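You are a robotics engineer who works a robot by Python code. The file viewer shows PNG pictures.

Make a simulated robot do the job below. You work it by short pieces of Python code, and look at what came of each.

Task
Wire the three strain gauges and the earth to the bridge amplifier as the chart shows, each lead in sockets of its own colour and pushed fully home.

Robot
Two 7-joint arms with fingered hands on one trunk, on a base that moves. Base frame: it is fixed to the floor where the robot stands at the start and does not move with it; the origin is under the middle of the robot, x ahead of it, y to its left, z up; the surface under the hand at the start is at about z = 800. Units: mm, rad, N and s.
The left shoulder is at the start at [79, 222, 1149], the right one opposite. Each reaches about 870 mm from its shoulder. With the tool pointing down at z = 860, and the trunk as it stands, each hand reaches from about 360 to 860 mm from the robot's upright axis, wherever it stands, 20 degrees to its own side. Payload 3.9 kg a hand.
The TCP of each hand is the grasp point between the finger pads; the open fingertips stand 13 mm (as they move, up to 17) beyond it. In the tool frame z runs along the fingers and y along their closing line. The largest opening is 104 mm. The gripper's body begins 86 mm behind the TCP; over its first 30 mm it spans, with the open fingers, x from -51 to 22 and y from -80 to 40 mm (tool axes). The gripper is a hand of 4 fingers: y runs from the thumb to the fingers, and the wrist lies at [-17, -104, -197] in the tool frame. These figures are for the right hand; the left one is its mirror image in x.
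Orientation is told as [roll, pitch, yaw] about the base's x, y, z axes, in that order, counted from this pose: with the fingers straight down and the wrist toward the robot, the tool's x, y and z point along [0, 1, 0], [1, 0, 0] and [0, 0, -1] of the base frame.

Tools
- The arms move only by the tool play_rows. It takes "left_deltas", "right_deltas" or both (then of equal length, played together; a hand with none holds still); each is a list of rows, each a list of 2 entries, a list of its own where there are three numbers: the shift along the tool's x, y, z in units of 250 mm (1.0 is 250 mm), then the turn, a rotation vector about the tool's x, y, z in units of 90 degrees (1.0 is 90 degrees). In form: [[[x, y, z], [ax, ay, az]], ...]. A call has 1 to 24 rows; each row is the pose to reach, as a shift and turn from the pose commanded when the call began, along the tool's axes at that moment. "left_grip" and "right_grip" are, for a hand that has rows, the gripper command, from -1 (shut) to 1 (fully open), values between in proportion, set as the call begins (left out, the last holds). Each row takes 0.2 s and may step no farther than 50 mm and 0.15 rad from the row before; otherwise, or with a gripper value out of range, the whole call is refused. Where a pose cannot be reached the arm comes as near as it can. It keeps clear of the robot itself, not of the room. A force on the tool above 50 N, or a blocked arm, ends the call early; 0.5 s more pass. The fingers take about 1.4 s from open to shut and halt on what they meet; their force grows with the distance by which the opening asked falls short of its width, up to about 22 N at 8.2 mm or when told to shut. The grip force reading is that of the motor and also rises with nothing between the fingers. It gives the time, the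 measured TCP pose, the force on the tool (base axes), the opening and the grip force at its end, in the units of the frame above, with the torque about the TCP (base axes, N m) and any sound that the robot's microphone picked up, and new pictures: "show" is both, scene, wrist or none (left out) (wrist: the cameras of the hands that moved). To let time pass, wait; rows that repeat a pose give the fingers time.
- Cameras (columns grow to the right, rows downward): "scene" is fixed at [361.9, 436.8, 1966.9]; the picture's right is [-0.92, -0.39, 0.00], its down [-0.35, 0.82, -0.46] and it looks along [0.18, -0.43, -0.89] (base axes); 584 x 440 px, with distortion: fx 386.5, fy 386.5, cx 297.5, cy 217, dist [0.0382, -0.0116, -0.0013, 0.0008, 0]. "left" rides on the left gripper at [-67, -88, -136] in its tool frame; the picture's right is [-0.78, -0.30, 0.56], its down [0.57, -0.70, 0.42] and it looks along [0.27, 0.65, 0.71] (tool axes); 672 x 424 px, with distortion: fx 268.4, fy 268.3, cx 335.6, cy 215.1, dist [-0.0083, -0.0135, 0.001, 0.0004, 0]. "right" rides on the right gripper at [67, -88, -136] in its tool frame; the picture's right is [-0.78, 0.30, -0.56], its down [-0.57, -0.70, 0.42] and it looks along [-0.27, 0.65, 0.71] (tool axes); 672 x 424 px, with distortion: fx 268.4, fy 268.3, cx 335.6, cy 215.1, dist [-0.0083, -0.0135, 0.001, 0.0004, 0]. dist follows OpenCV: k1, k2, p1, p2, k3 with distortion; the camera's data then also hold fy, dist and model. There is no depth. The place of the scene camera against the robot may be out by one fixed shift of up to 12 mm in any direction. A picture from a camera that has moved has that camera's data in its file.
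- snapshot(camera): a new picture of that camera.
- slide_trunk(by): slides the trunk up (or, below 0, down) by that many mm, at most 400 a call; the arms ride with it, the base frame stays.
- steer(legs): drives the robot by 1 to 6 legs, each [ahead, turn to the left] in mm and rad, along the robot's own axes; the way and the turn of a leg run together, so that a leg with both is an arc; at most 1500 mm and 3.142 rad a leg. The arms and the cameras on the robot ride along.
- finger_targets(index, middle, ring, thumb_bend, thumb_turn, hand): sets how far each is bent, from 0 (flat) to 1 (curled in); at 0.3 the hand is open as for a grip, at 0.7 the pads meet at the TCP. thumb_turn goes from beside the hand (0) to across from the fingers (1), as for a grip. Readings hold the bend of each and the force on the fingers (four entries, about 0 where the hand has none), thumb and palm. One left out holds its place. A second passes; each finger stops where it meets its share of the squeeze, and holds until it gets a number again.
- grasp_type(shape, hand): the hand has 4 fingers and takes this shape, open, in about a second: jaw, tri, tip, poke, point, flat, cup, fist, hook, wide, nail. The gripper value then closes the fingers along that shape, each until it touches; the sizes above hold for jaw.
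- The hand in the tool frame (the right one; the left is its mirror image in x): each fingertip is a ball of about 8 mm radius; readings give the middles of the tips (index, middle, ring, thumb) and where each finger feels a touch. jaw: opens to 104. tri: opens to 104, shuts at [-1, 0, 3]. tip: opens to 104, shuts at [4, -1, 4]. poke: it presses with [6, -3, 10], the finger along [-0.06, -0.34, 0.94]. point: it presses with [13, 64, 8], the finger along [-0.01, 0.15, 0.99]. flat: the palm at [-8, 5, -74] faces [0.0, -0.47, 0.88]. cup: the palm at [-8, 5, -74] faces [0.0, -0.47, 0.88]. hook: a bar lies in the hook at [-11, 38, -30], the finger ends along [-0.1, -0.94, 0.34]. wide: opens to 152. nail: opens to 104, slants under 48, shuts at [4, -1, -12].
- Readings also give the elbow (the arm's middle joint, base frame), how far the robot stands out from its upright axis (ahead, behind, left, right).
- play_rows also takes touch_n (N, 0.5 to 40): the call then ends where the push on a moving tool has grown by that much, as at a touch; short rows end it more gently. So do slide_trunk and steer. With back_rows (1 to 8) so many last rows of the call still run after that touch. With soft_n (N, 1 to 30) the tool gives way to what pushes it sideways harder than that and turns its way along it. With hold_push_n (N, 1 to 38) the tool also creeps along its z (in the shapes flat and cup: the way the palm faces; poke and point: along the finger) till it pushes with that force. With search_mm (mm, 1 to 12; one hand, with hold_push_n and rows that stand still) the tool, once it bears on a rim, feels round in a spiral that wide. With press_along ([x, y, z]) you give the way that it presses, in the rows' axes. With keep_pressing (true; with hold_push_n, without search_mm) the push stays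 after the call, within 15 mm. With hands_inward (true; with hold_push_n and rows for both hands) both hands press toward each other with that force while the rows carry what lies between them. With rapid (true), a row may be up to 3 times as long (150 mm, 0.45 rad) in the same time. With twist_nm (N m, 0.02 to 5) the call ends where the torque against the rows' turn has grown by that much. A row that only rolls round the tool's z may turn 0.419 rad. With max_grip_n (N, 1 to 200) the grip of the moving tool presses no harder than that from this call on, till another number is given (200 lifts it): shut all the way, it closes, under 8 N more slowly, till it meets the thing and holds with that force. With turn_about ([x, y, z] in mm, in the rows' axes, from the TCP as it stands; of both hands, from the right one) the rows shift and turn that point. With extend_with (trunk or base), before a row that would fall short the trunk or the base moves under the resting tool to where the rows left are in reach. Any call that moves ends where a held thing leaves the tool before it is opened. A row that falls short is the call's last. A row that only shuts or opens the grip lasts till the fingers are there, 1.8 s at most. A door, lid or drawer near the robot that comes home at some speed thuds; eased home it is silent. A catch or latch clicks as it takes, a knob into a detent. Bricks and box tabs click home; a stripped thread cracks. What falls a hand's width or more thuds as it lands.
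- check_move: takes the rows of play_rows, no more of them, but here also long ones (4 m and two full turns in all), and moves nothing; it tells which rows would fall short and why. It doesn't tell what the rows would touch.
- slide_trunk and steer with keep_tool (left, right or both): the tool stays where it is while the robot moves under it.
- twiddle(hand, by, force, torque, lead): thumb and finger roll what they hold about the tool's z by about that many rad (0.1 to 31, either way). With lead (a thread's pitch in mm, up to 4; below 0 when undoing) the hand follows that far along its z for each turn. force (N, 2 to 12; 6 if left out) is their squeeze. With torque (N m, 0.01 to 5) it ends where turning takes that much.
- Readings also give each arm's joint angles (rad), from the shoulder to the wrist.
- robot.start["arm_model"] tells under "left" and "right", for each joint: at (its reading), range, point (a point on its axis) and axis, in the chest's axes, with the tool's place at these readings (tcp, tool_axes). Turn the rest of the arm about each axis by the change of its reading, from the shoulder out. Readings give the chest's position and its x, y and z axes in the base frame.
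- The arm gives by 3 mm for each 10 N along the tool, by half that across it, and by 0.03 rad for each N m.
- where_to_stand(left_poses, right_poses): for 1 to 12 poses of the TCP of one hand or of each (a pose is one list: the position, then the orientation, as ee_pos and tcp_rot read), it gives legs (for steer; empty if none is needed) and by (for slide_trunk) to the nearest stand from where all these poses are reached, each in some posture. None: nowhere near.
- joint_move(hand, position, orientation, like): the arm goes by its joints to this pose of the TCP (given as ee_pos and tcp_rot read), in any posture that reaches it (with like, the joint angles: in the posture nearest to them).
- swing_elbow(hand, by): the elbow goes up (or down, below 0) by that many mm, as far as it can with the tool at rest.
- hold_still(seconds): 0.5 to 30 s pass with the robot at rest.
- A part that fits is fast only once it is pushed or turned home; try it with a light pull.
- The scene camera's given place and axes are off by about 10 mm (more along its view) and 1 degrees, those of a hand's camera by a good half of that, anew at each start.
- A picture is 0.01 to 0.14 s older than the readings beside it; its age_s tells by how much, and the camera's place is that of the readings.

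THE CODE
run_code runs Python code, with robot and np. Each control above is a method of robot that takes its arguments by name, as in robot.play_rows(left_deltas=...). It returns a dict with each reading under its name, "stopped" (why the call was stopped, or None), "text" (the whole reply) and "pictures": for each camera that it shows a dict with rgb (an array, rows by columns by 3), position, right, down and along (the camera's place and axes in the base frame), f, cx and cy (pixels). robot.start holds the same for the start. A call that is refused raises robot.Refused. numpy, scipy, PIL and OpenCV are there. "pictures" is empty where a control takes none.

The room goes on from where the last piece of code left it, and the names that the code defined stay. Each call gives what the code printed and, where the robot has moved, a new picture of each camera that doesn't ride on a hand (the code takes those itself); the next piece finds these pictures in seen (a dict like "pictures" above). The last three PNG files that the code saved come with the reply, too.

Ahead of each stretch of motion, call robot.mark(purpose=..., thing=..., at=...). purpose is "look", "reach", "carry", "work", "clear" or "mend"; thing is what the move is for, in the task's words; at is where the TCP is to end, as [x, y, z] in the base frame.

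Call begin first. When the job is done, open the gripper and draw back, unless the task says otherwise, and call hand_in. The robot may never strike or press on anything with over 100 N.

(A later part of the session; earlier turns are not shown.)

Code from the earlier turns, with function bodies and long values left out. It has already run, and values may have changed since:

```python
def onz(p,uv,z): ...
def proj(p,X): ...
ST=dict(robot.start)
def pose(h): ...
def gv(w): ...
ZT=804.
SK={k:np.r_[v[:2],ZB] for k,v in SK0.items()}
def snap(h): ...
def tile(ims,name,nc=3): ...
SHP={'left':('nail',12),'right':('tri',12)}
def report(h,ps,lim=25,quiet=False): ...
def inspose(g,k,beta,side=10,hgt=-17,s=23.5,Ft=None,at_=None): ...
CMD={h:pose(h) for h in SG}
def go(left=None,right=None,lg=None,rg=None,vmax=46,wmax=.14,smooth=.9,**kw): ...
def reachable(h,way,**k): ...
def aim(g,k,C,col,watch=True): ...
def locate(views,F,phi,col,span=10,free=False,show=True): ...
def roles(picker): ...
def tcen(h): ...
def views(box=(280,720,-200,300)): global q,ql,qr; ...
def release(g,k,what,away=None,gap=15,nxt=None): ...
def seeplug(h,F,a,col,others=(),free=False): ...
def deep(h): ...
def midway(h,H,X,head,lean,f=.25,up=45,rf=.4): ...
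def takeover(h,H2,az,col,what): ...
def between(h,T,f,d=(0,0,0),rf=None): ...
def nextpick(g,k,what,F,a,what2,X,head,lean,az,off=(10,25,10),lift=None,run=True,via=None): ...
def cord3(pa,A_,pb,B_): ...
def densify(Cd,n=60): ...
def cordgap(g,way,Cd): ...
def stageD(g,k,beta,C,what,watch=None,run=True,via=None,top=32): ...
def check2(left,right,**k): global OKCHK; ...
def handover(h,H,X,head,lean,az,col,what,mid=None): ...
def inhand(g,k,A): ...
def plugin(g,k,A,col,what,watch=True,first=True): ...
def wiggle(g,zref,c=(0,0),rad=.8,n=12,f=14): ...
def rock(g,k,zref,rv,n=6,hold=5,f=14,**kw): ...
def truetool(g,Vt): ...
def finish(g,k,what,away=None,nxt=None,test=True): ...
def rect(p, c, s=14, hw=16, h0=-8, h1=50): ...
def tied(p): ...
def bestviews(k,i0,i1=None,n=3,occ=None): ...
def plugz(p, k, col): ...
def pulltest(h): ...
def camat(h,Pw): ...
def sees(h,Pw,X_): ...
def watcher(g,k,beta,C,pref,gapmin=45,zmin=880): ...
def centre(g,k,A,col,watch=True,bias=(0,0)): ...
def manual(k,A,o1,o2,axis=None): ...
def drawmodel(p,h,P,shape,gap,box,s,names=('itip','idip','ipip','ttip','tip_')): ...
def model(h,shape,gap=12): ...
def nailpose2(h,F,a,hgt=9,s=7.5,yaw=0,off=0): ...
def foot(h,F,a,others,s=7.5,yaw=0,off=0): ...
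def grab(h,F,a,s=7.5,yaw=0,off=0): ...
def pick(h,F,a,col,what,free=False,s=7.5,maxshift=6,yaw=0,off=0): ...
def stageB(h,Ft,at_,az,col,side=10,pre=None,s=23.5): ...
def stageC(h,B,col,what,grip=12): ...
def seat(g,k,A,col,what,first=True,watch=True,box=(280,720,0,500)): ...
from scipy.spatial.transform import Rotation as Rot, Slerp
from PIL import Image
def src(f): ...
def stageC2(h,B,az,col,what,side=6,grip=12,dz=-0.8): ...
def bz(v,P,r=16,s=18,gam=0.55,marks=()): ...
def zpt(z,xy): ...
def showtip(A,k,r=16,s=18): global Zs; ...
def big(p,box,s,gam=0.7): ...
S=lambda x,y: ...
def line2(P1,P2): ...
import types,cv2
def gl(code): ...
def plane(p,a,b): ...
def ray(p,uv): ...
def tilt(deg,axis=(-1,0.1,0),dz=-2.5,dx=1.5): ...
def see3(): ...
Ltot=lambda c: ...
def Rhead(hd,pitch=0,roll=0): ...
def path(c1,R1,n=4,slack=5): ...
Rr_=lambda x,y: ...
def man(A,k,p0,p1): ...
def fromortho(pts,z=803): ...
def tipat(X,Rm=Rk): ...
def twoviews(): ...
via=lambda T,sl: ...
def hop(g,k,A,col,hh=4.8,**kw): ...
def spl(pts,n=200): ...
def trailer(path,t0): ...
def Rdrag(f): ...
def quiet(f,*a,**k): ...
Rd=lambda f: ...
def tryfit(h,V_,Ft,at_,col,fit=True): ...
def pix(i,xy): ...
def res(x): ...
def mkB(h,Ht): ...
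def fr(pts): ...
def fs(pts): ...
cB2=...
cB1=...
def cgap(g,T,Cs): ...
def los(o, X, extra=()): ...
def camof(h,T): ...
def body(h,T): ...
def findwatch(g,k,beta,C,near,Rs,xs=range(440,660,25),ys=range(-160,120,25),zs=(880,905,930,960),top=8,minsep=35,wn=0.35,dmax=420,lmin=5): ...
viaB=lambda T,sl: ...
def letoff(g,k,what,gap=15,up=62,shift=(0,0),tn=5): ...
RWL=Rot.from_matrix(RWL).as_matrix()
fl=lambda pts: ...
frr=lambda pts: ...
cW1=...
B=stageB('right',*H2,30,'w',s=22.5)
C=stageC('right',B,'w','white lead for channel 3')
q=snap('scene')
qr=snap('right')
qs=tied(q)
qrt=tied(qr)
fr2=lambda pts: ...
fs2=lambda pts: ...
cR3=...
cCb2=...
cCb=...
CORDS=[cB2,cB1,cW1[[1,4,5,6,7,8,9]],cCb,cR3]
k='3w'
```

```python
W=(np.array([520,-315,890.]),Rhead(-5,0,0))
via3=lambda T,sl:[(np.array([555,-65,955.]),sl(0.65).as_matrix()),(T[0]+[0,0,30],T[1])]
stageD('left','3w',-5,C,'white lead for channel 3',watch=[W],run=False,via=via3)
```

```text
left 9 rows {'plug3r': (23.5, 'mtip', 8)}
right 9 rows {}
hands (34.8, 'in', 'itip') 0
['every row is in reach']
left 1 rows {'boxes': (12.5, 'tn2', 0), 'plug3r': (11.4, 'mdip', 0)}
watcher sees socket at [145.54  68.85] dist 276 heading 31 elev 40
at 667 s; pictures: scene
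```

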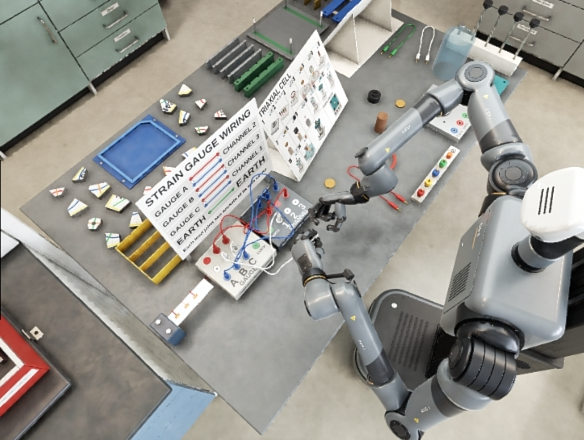

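```python
stageD('left','3w',-5,C,'white lead for channel 3',watch=[W],via=via3)
A=aim('left','3w',C,'w')
showtip(A,'3w',r=24,s=12)
```

```text
left 9 rows {'plug3r': (23.5, 'mtip', 8)}
right 9 rows {}
hands (34.8, 'in', 'itip') 0
['every row is in reach']
left 1 rows {'boxes': (12.5, 'tn2', 0), 'plug3r': (11.4, 'mdip', 0)}
watcher sees socket at [145.54  68.85] dist 276 heading 31 elev 40
left t 669.7 stop: None p [615.3, -130.0, 899.6] F [-0.1, 0.3, -1.0] T [-0.01, 0.01, -0.02] gap 0.1 grip 11.6 ff [9.6, 4.8, 0.1, 0.0, 10.5, 0.0] q [0.836, 0.239, -0.852, 1.599, 0.4, -1.169, 0.874]
   err [ 2.15 -0.28  0.34] [ 0.04  0.15 -0.  ]
right t 669.7 stop: None p [520.2, -314.0, 889.8] F [-0.1, 0.2, 0.1] T [-0.02, -0.01, -0.02] gap 24.5 grip 0.1 ff [0.0, 0.1, 0.1, 0.0, 0.0, 0.0] q [1.475, 1.749, -1.714, 2.016, -1.953, 0.717, -2.229]
   err [ 0.2  1.  -0.2] [ 0.22 -0.13 -0.1 ]
left bend [0.66, 0.73, 1.0, 0.69, 1.0] ff [9.6, 4.8, 0.1, 0.0, 10.5, 0.0] tips [-8.0, 12.0, 4.5] [0.5, -8.6, 1.2] touch [[-5.5, 8.1, 3.4], [6.3, 2.5, 3.0], None, [-0.4, -3.1, 2.4]] gap 0.1 F [0.12, 0.29, 0.1]
sockets used [3, 2]
held F [ 3.61 -1.84 29.65] a [ 0.16 -0.1   0.98] tip [ 6.29 -3.46 46.36] theta 80.9 side -5.5 grip s 24.2
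tip - socket [ 1.84 -5.18  9.44] axis [ 0.02 -0.07 -1.  ]
at 670 s; pictures: scene, o.png, p.png
```

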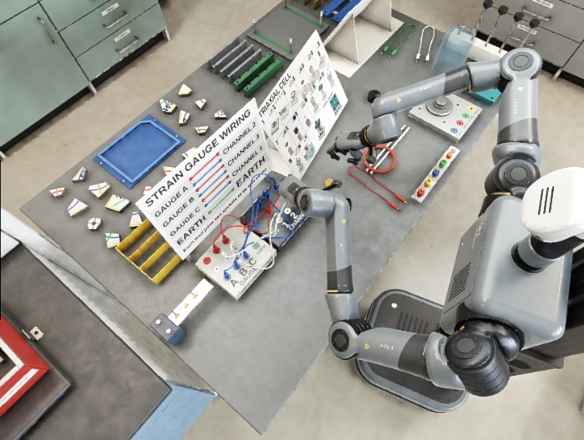

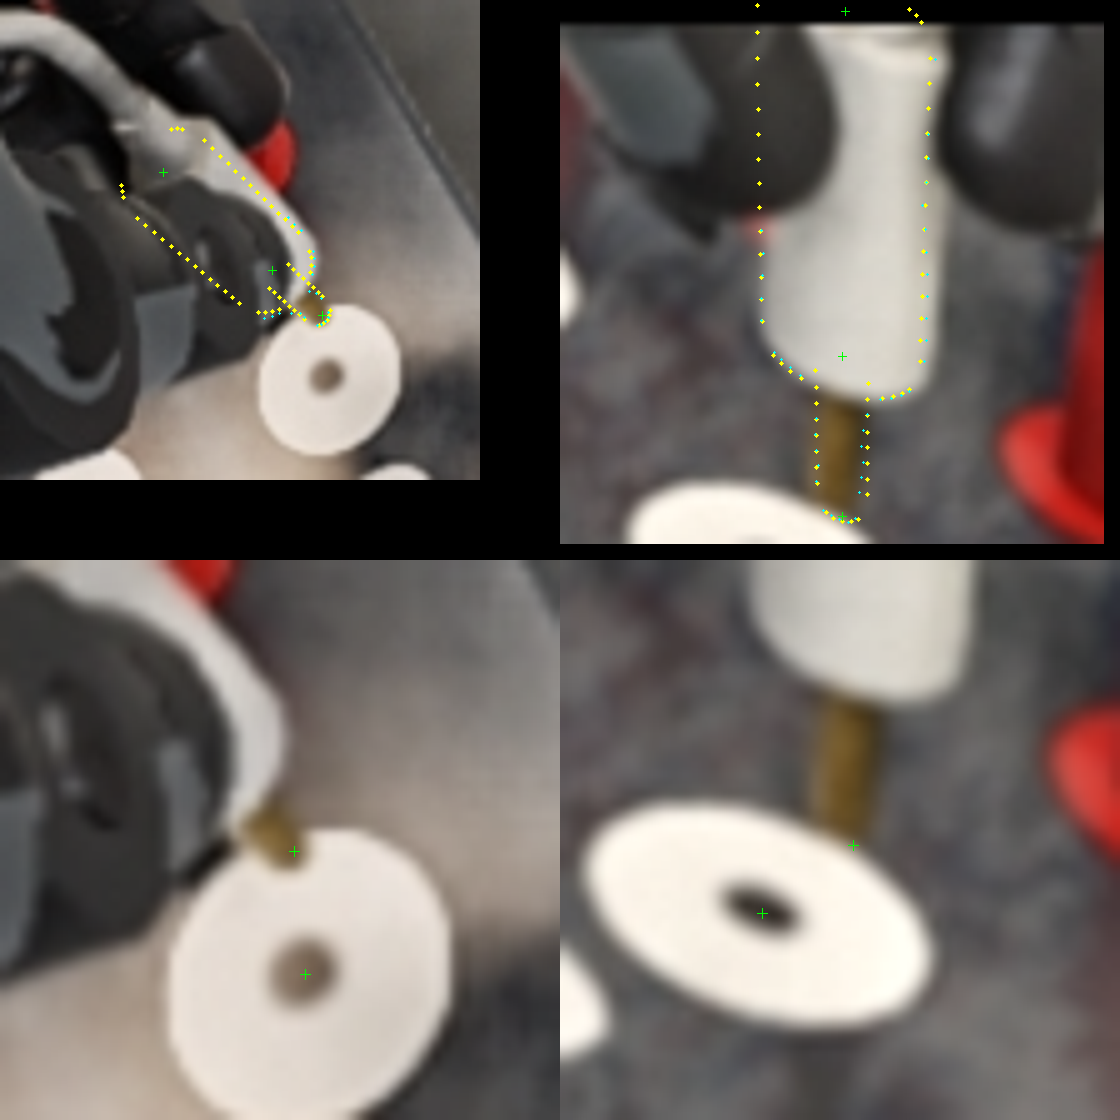

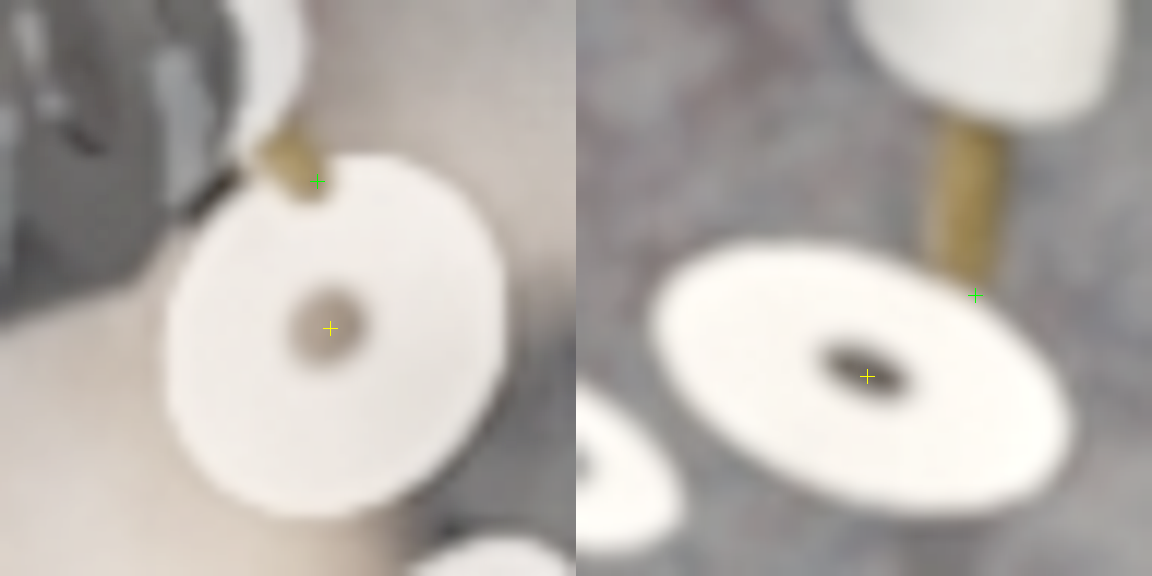

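```python
A1=man(A,'3w',(318,190),(962,296))
v=A[2][1]; t0=SK['3w']+A1[0]
print((proj(v,t0+[0,0,17])-proj(v,t0))*12,(proj(A[2][0],t0+[0,0,17])-proj(A[2][0],t0))*12)
A1=(A1[0],np.array([0,0,-1.]),A1[2])
A=hop('left','3w',A1,'w',4.8,touch_n=4)
```

```text
tip - socket [ 1.29 -4.79  9.39] [0.2  0.19]
[  22.46 -237.84] [-111.35 -130.52]
left t 670.5 stop: None p [612.0, -124.1, 893.2] F [0.0, -0.1, -0.3] T [0.0, -0.03, 0.02] gap 0.1 grip 11.3 ff [9.6, 4.9, 0.0, 0.0, 10.3, 0.1] q [0.817, 0.253, -0.852, 1.616, 0.394, -1.164, 0.871]
   err [-0.61  0.93 -1.59] [-0.01 -0.01 -0.  ]
sockets used [2, 2]
held F [ 1.61 -2.42 30.57] a [ 0.25 -0.13  0.96] tip [ 5.88 -4.56 46.89] theta 75.3 side -7.2 grip s 24.1
tip - socket [-2.52  0.51  2.47] axis [ 0.03  0.03 -1.  ]
at 670 s; pictures: scene, o.png, p.png
```

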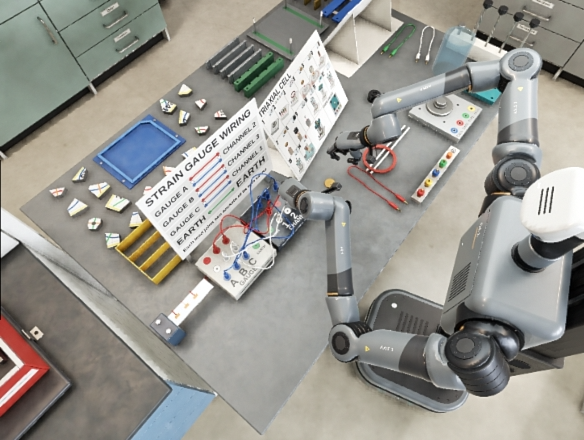

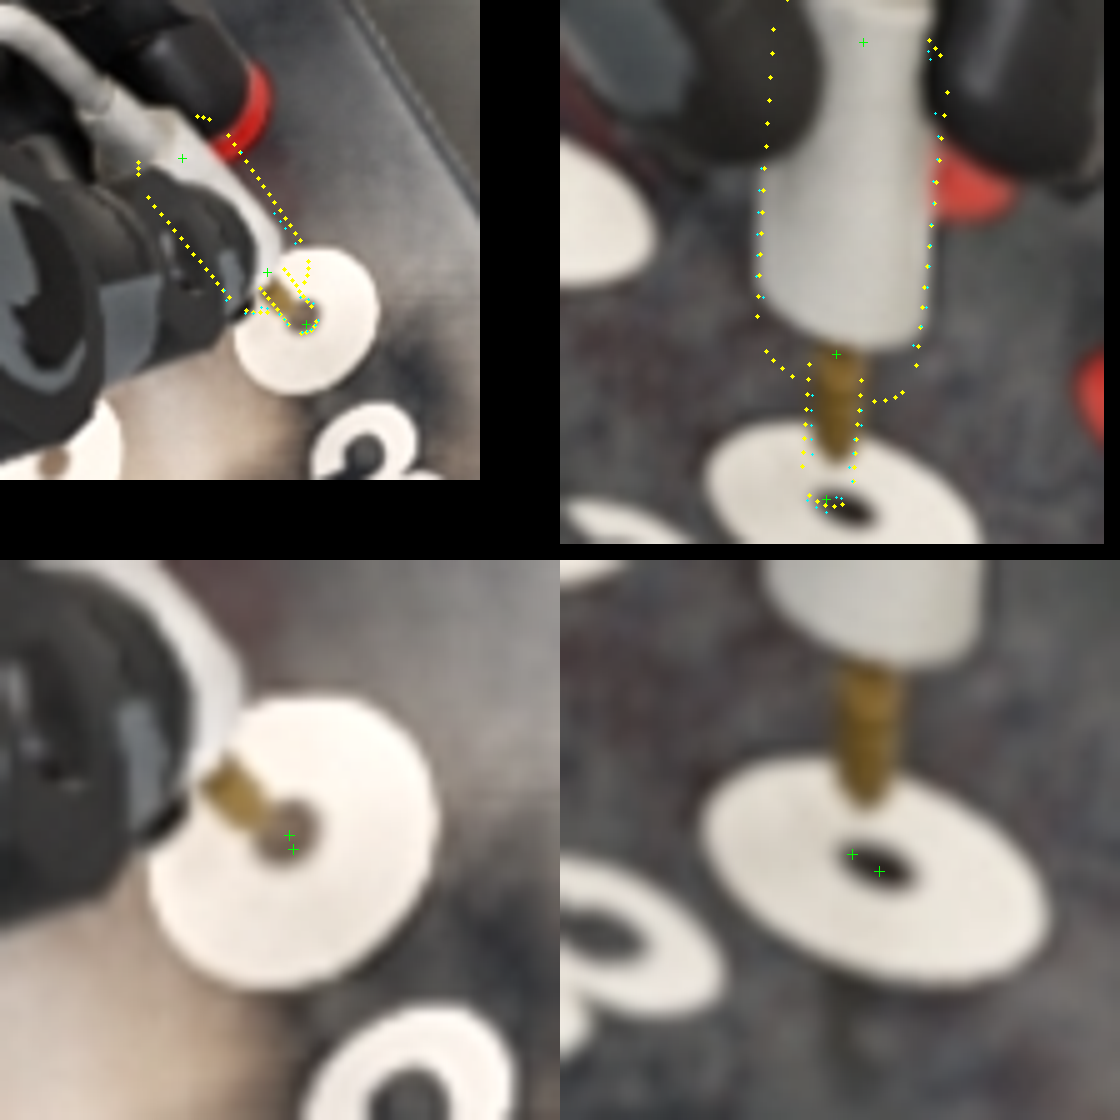

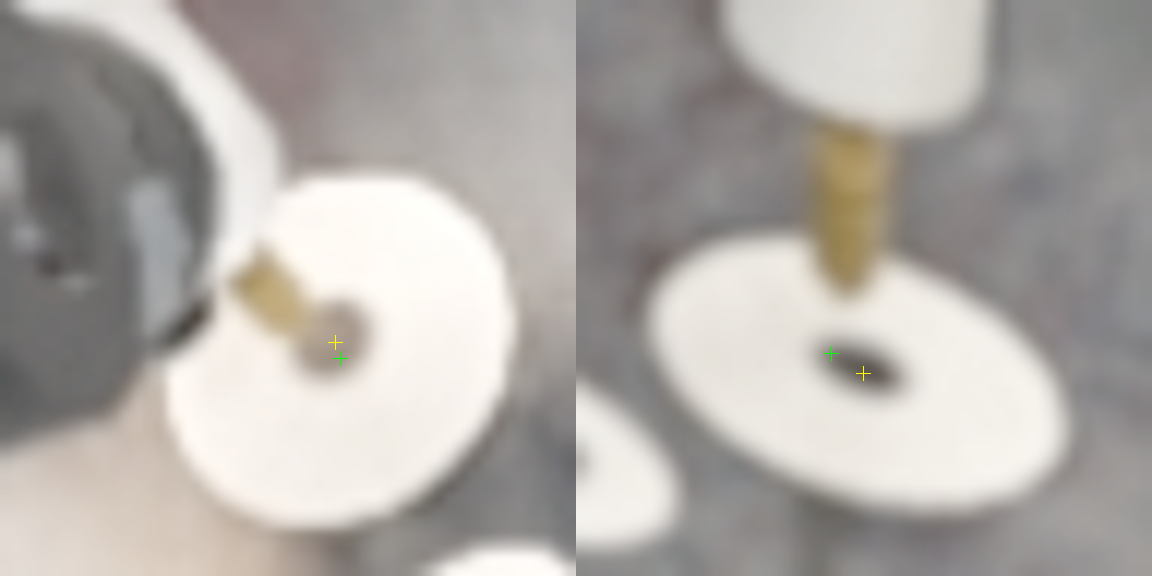

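```python
A1=man(A,'3w',(300,324),(853,302))
A1b=man(A,'3w',(304,328),(853,304))
```

```text
tip - socket [-0.39  0.83  4.99] [0.25 0.23]
tip - socket [-0.63  0.77  4.96] [0.4  0.38]
at 670 s; pictures: none, as the robot has not moved
```

```python
A2=(np.array([-0.45,0.75,5.0]),np.array([0,0,-1.]),A[2])
zref,ok=seat('left','3w',A2,'w','white lead for channel 3',first=False,box=(280,800,-400,260))
```

```text
left t 672.2 stop: None p [611.7, -126.0, 882.7] F [0.9, 0.8, 3.3] T [0.0, 0.01, -0.01] gap 0.2 grip 12.3 ff [9.9, 4.8, 0.1, 0.0, 10.5, 0.0] q [0.801, 0.25, -0.862, 1.6, 0.379, -1.138, 0.871]
depth 5.5
left t 674.2 stop: None p [611.2, -125.6, 870.9] F [1.3, 0.4, 10.3] T [-0.02, -0.03, 0.01] gap 1.2 grip 11.7 ff [11.0, 5.0, 0.1, 0.0, 11.2, 0.0] q [0.78, 0.246, -0.874, 1.585, 0.358, -1.103, 0.873]
  !! ['heard: snap']
depth 17.3
left bend [0.65, 0.73, 1.0, 0.69, 1.0] ff [11.0, 5.0, 0.1, 0.0, 11.2, 0.0] tips [-8.0, 12.0, 4.5] [-0.5, -7.6, 1.3] touch [[-4.5, 9.1, 3.6], [6.4, 1.9, 2.7], None, [0.0, -2.8, 3.3]] gap 1.2 F [0.17, -0.08, 6.97]
SNAP
at 674 s; pictures: scene, p.png, o.png
```

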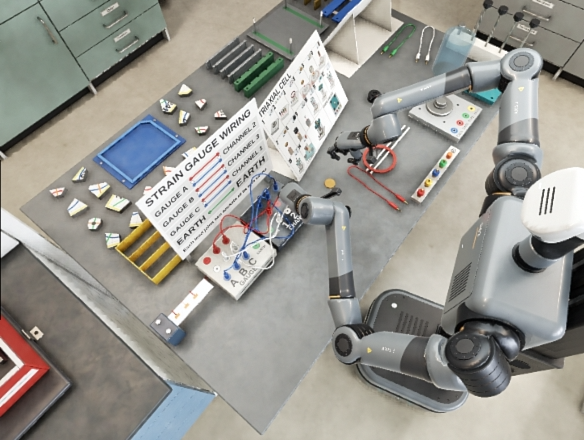

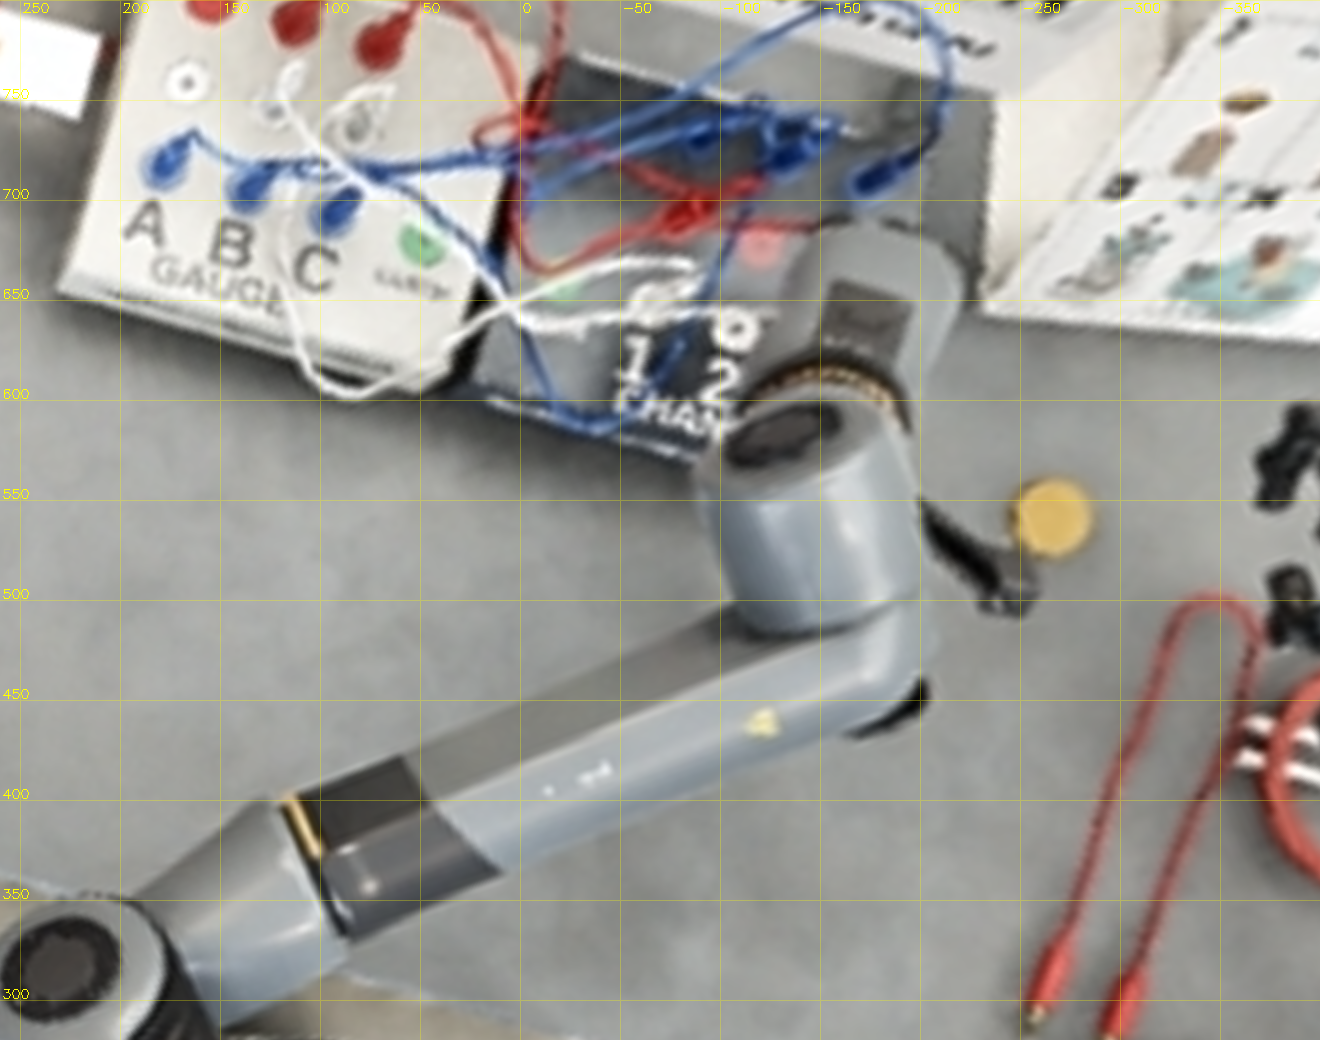

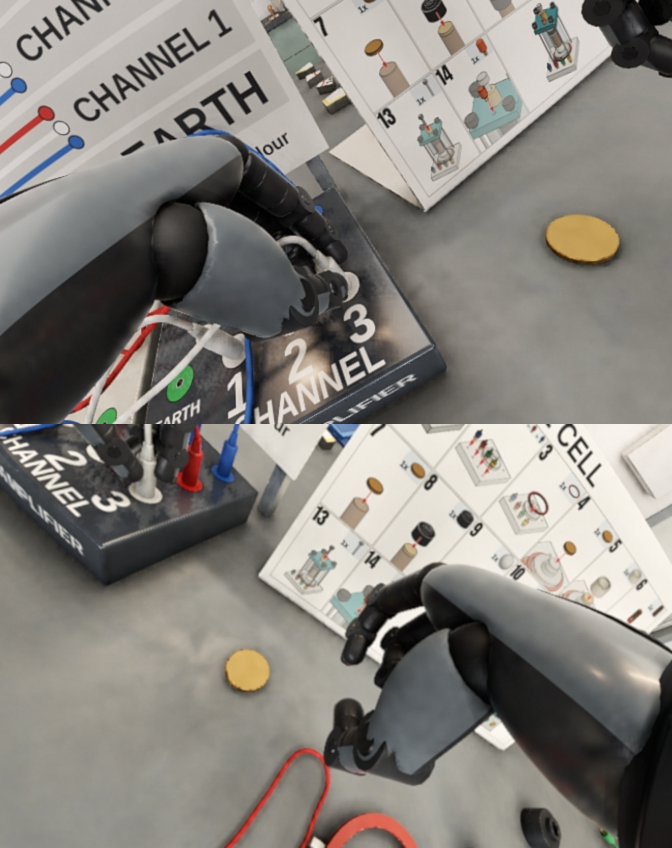

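```python
robot.mark(purpose="work",thing="white lead for channel 3",at=[float(v) for v in pose('left')[0]])
good=pulltest('left'); print(good)
if good:
    r=letoff('left','3w','white lead for channel 3',shift=(-14,4),up=75)
    views((280,800,-400,260))
```

```text
pull: rose 1.7 F [-0.31, -1.08, -3.62]
True
left t 680.7 stop: None p [597.5, -121.8, 947.7] F [-0.1, 0.5, 0.1] T [0.03, -0.01, 0.06] gap 15.8 grip 0.1 ff [0.0, 0.0, 0.0, 0.0, 0.0, 0.0] q [0.853, 0.258, -0.792, 1.724, 0.429, -1.304, 0.873]
   err [-2.2  0.2  0.1] [-0.04 -0.11 -0.  ]
at 681 s; pictures: scene, p.png, o.png
```

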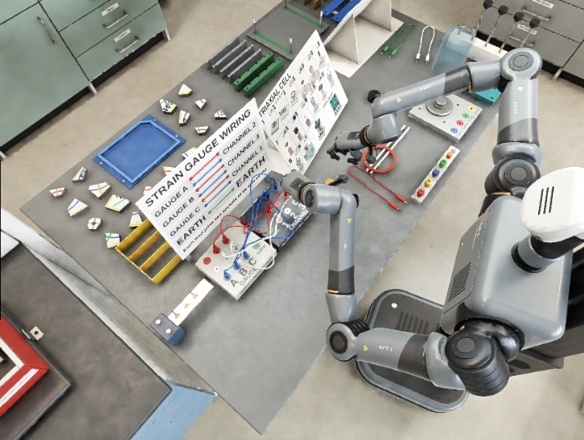

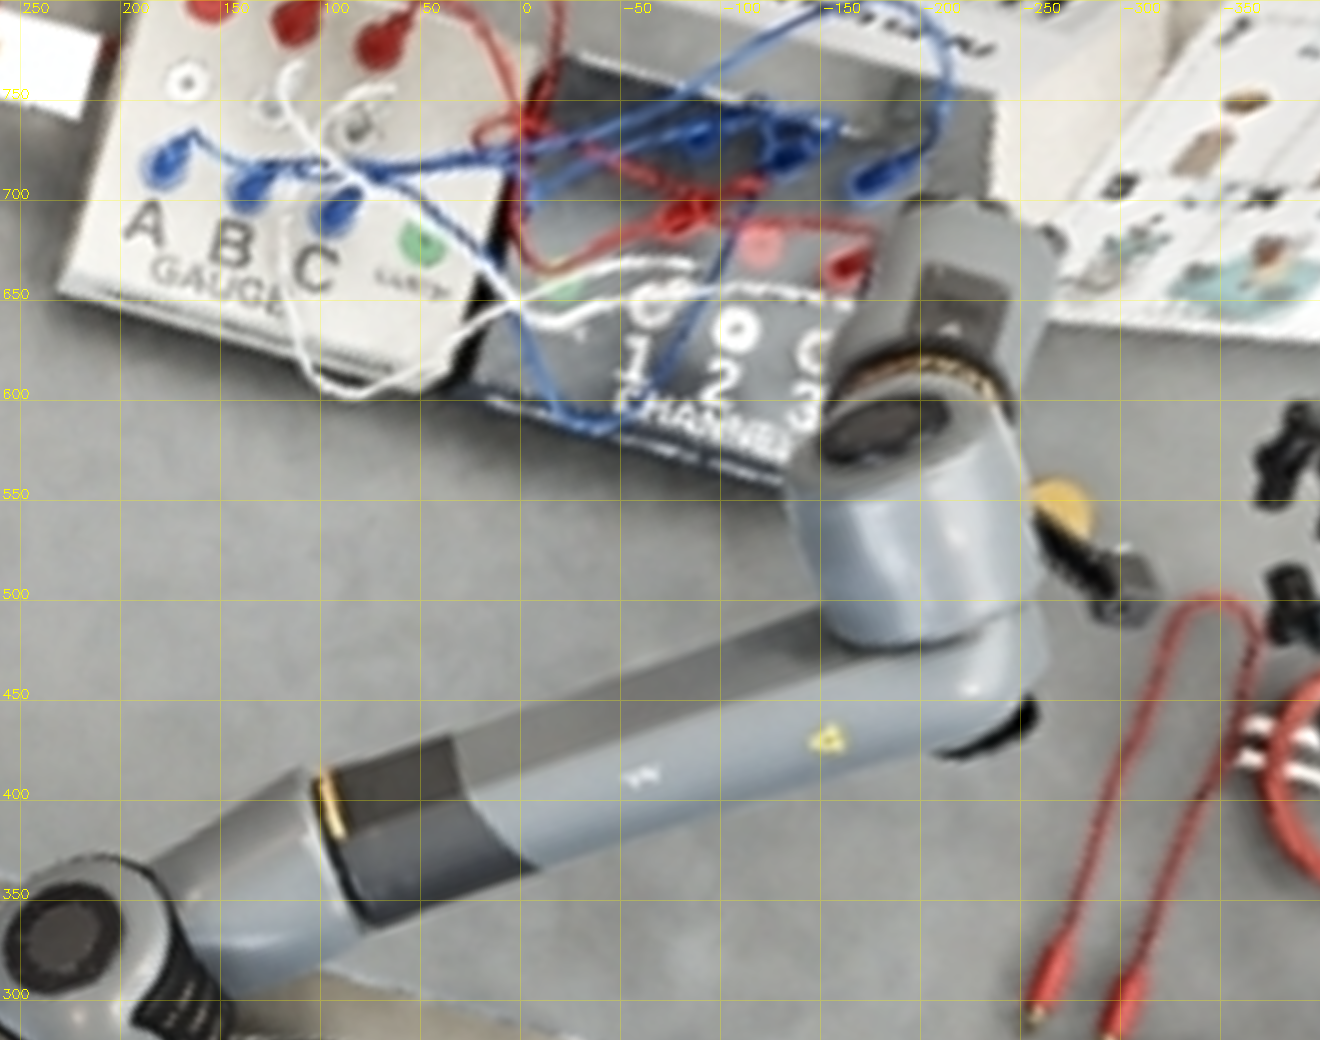

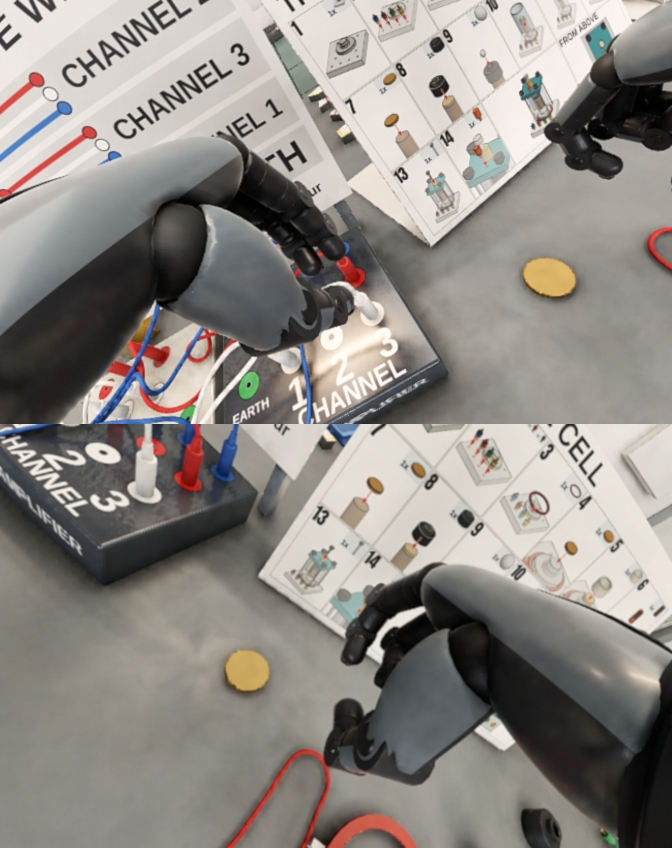

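```python
for nm,uv in [('apex',(308,325)),('L',(285,345)),('R',(328,352)),('L2',(265,380)),('R2',(320,392)),('disc',(247,246)),('discnear',(247,268))]:
    print(nm, onz(qr,np.array(uv,float),ZT+2).round(1))
Rd2=lambda f:Rhead(-12+32*f,9.5,0)
print(Rd(0.5),Rhead(4,6.5,0))
tipT2=np.array([12,54,3.7])
def tipat2(X,R): return (np.array(X,float)-R@tipT2,R)
pts=[(470,-345),(464,-280),(468,-205),(490,-125),(497,-50),(482,30),(452,120),(437,190),(435,228)]
P_=spl(pts,14); print(P_.round(0))
```

```text
apex [ 501.8 -341.3  801.2]
L [ 480.5 -326.5  801.2]
R [ 487.8 -366.7  801.2]
L2 [ 453.7 -319.8  801.2]
R2 [ 457.9 -367.4  801.2]
disc [ 541.9 -264.7  801.2]
discnear [ 524.2 -272.9  801.2]
[[-0.07  0.99 -0.11]
 [ 1.    0.07 -0.01]
 [ 0.   -0.11 -0.99]] [[-0.07  0.99 -0.11]
 [ 1.    0.07 -0.01]
 [ 0.   -0.11 -0.99]]
[[ 470. -345.]
 [ 465. -300.]
 [ 463. -255.]
 [ 467. -210.]
 [ 478. -167.]
 [ 490. -124.]
 [ 497.  -79.]
 [ 496.  -34.]
 [ 487.   10.]
 [ 475.   53.]
 [ 460.   96.]
 [ 447.  139.]
 [ 438.  183.]
 [ 435.  228.]]
at 681 s; pictures: none, as the robot has not moved
```

```python
p,R=CMD['left']; sl=Slerp([0,1],Rot.from_matrix([R,RWL]))
wayL=[(np.array([560,-40,1010.]),sl(0.2).as_matrix()),(np.array([570,200,1030.]),sl(0.75).as_matrix()),(np.array([597,385,1014.]),RWL)]
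wayR=[tipat2([478,-345,ZT+40],Rd2(0))]
SHP['left']=('tri',25); SHP['right']=('nail',95)
check2(wayL,wayR)
n=len(P_)
drag=[tipat2([476,-346,ZT+8.5],Rd2(0))]+[tipat2([P_[i][0],P_[i][1],ZT+8.2],Rd2(i/(n-1))) for i in range(1,n)]
if OKCHK:
    robot.mark(purpose="reach",thing="red lead for gauge A",at=[float(v) for v in drag[0][0]])
    r=go(left=wayL,right=wayR,lg=gv(26),rg=1,vmax=44)
    print(reachable('right',drag))
    qr=snap('right'); p,R=pose('right'); tp=p+R@np.array(ST['right_fingertips'][0]); print(tp,p+R@np.array(ST['right_fingertips'][3]))
    im=big(qr,(0,0,672,424),2).copy(); u=proj(qr,[tp[0],tp[1],ZT+1])*2; cv2.drawMarker(im,(int(u[0]),int(u[1])),(0,255,0),cv2.MARKER_CROSS,14,1)
    Image.fromarray(im).save('o.png')
```

```text
left 13 rows {}
right 13 rows {}
hands (121.5, 'cam', 'cam') 0
['every row is in reach']
left t 684.0 stop: None p [595.3, 387.1, 1015.3] F [0.1, 0.3, 0.2] T [-0.04, 0.0, 0.01] gap 24.1 grip 0.1 ff [0.1, 0.0, 0.0, 0.0, 0.1, 0.0] q [0.377, 0.792, 0.424, 1.522, 1.691, -1.449, -0.288]
   err [-1.7  2.1  1.3] [-0.02  0.01 -0.05]
right t 684.0 stop: None p [423.6, -346.0, 852.2] F [0.8, 0.5, -0.3] T [0.02, -0.02, 0.03] gap 96.2 grip 0.0 ff [0.0, 0.0, 0.0, 0.0, 0.0, 0.0] q [1.375, 1.951, -1.756, 2.171, -1.922, 0.759, -2.225]
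   err [-0.41 -0.21  0.47] [-0.2  -0.12 -0.  ]
True
[ 481.35 -345.64  839.64] [ 366.74 -333.88  861.05]
at 685 s; pictures: scene, o.png
```

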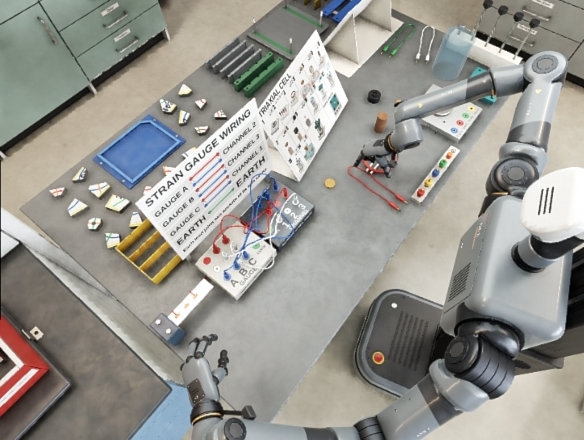

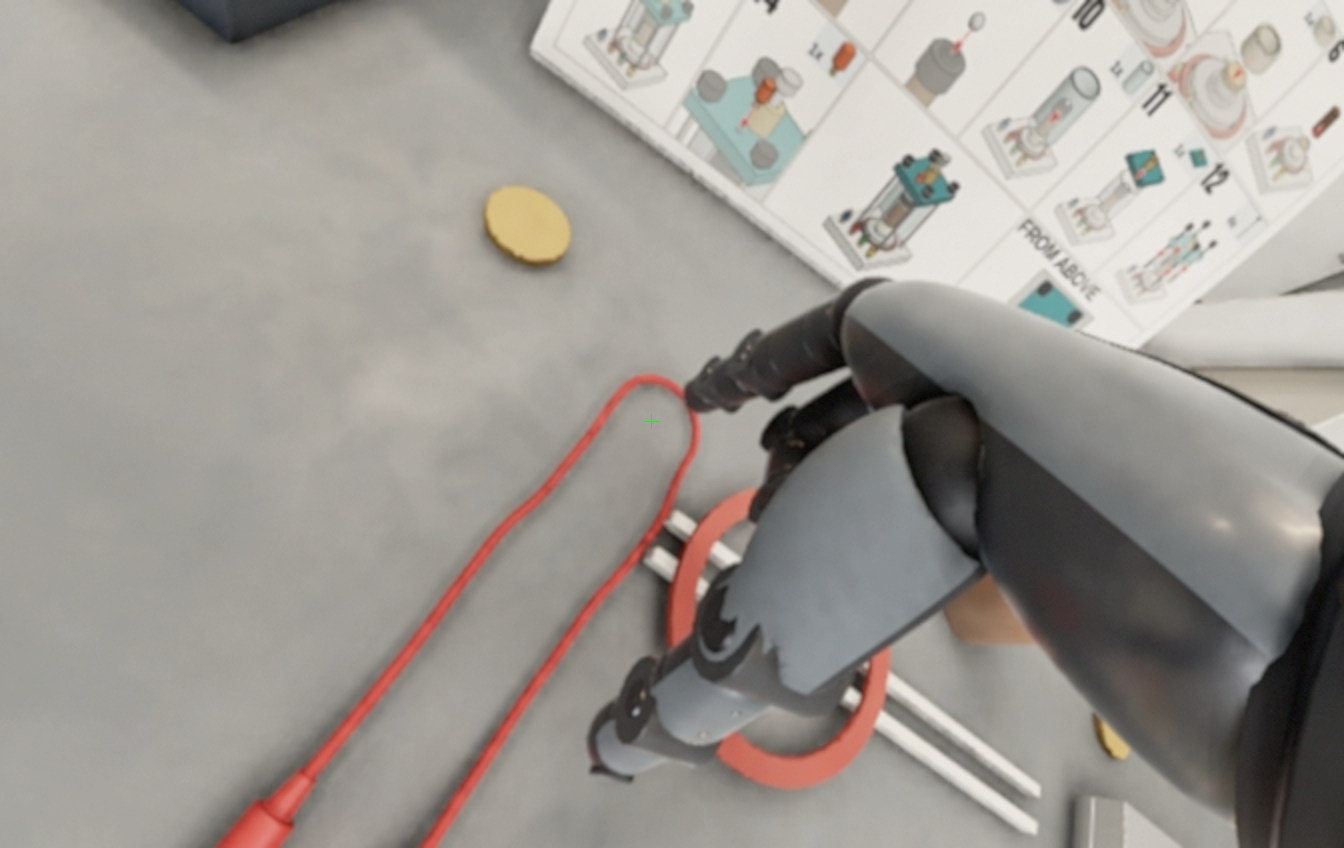

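```python
r=go(right=[drag[0]],vmax=12,touch_n=4)
p,R=pose('right'); print('tip',p+R@np.array(ST['right_fingertips'][0]))
robot.mark(purpose="carry",thing="red lead for gauge A",at=[float(v) for v in drag[-1][0]])
r=go(right=drag[1:7],vmax=22)
p,R=pose('right'); print('tip',p+R@np.array(ST['right_fingertips'][0]))
views((230,700,-460,200))
```

```text
right t 688.7 stop: None p [420.9, -347.0, 820.0] F [0.2, -0.3, 0.5] T [-0.01, -0.04, 0.03] gap 96.2 grip 0.0 ff [0.2, 0.1, 0.0, 0.0, 0.0, 0.0] q [1.319, 1.885, -1.778, 2.143, -2.021, 0.705, -2.133]
   err [-1.11 -0.21 -0.23] [-0.2  -0.12 -0.  ]
tip [ 478.65 -346.64  807.44]
right t 692.3 stop: None p [445.3, -93.0, 820.3] F [0.3, -1.0, 0.2] T [0.03, 0.02, 0.01] gap 94.5 grip 0.0 ff [0.2, 0.1, 0.0, 0.0, 0.0, 0.0] q [1.466, 1.127, -1.658, 2.101, -2.145, 1.065, -1.693]
   err [0.46 0.46 0.37] [-0.11  0.01 -0.29]
tip [500.65 -79.11 807.77]
at 694 s; pictures: scene, p.png, o.png
```

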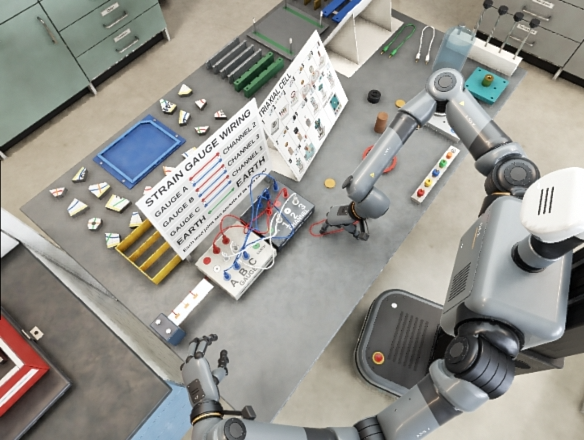

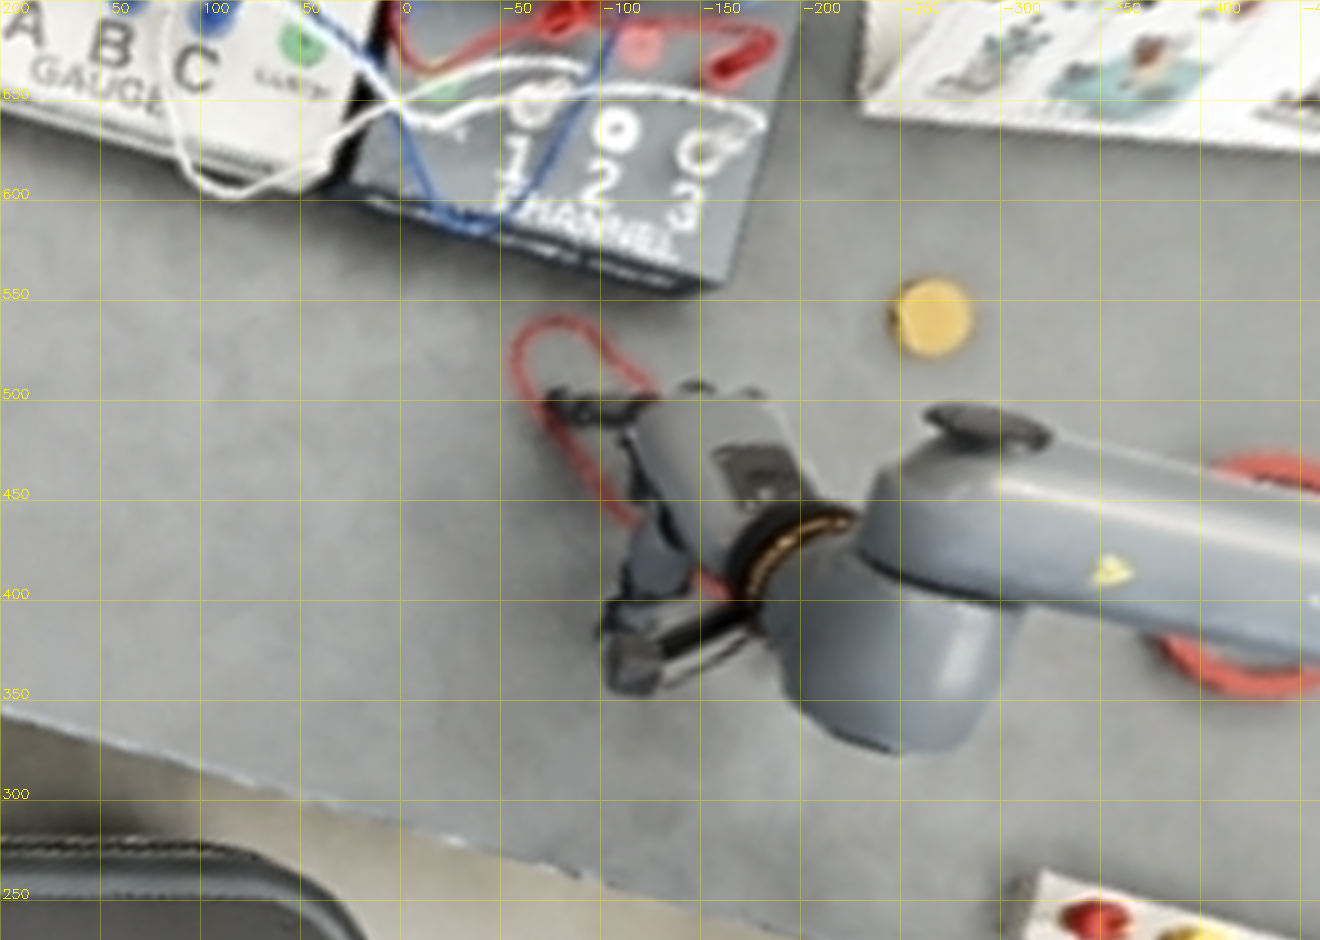

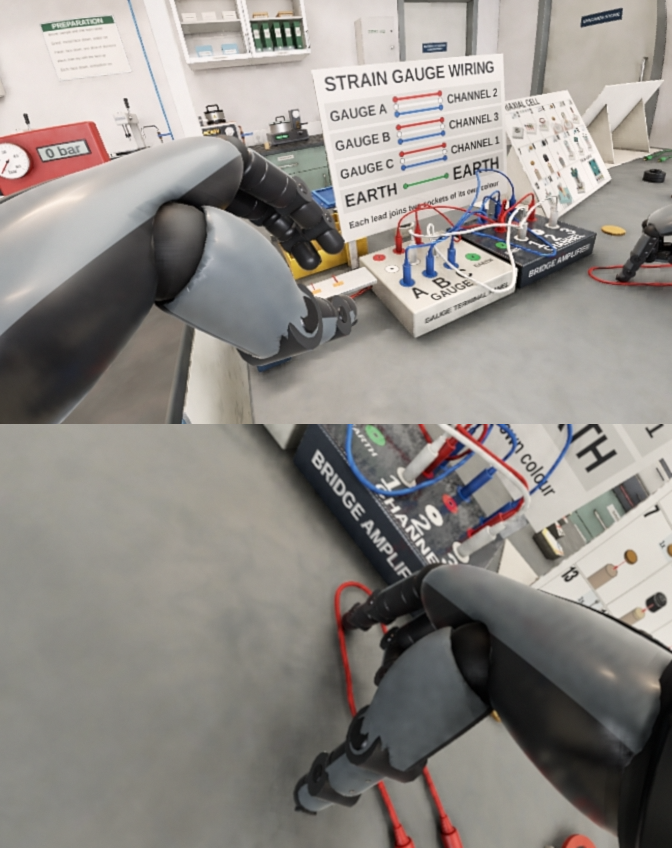

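```python
rest=[(p_+[0,0,-0.3],R_) for p_,R_ in drag[7:]]
r=go(right=rest,vmax=22)
p,R=pose('right'); print('tip',p+R@np.array(ST['right_fingertips'][0]))
views((230,700,-200,360))
```

```text
right t 699.4 stop: None p [389.8, 198.8, 821.0] F [-0.8, -0.1, 1.9] T [0.08, -0.13, -0.09] gap 95.2 grip 0.1 ff [0.0, 0.1, 0.0, 0.0, 0.1, 0.1] q [1.564, 0.199, -1.522, 1.543, -2.101, 1.225, -1.689]
   err [0.17 0.08 1.37] [ 0.15 -0.42 -0.35]
tip [439.26 228.99 809.12]
at 701 s; pictures: scene, p.png, o.png
```

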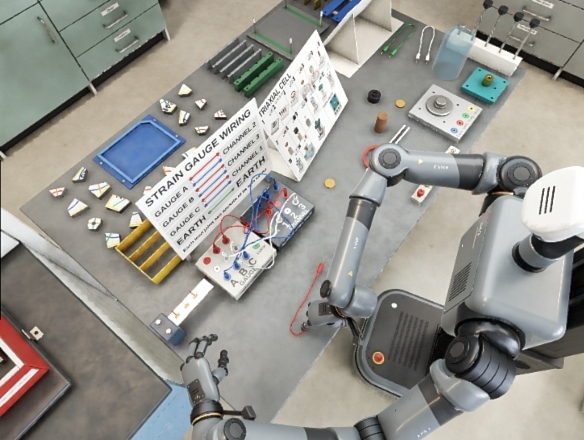

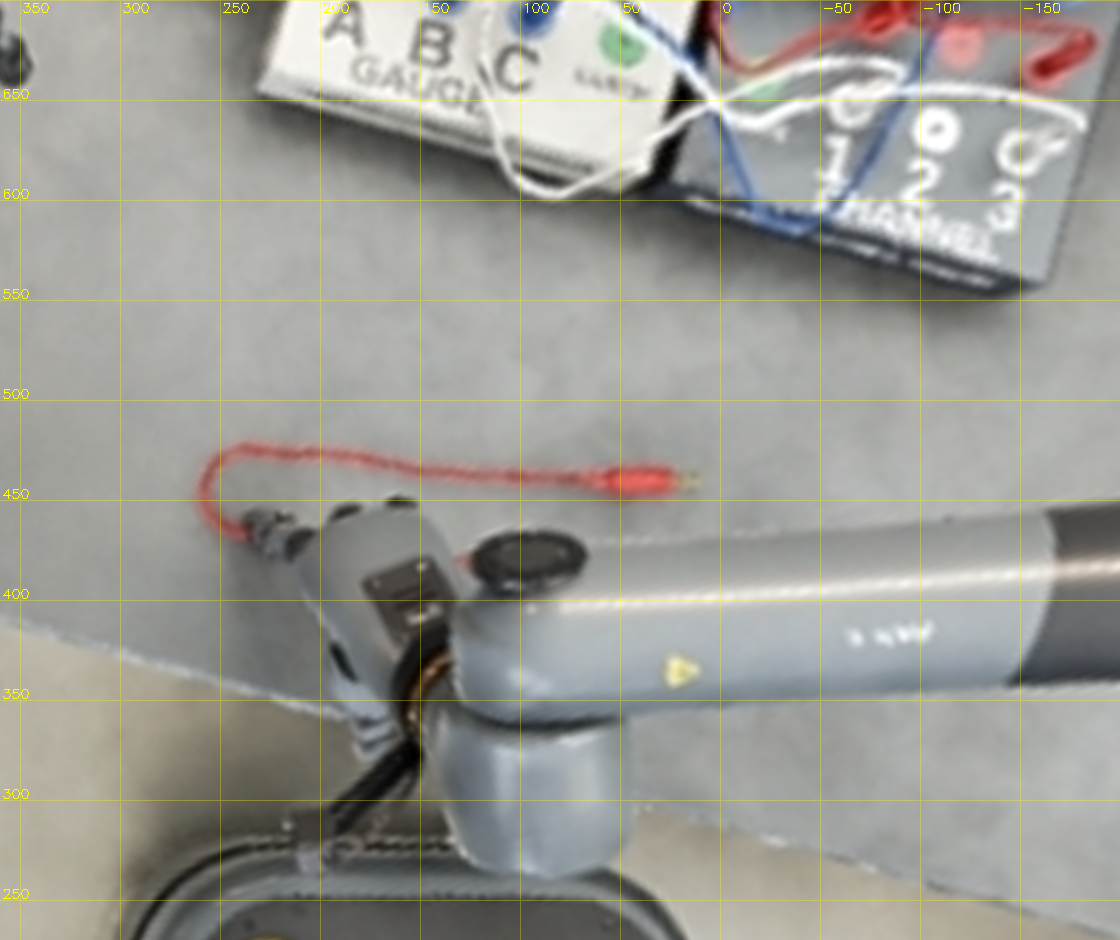

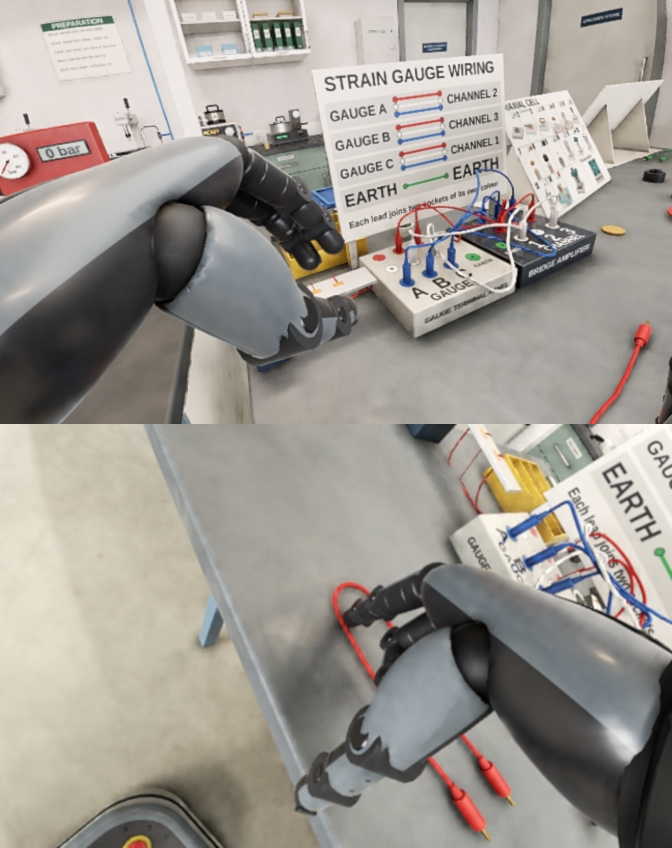

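```python
n_=onz(qr,np.array([479,403.]),ZT+6); f_=onz(qr,np.array([504,369.]),ZT+6); print(n_,f_)
V_=[snap('right')]
Fn,an,im1=locate(V_,n_,-96,'r',span=8)
Ff,af,im2=locate(V_,f_,-92,'r',span=8)
tile(im1+im2,'o.png')
foot('right',Fn,an,[(Ff,af)]); foot('right',Ff,af,[(Fn,an)])
```

```text
[415.24  37.67 805.17] [459.91  22.17 805.17]
plug [416.53  37.7  805.17] phi -91.7 tilt -0.0 q 0.89
plug [461.31  22.48 805.17] phi -91.2 tilt -0.0 q 0.91
footprint [(-0.0, 'idip')]
footprint [(-3.2, 'tip_')]
at 703 s; pictures: o.png
```

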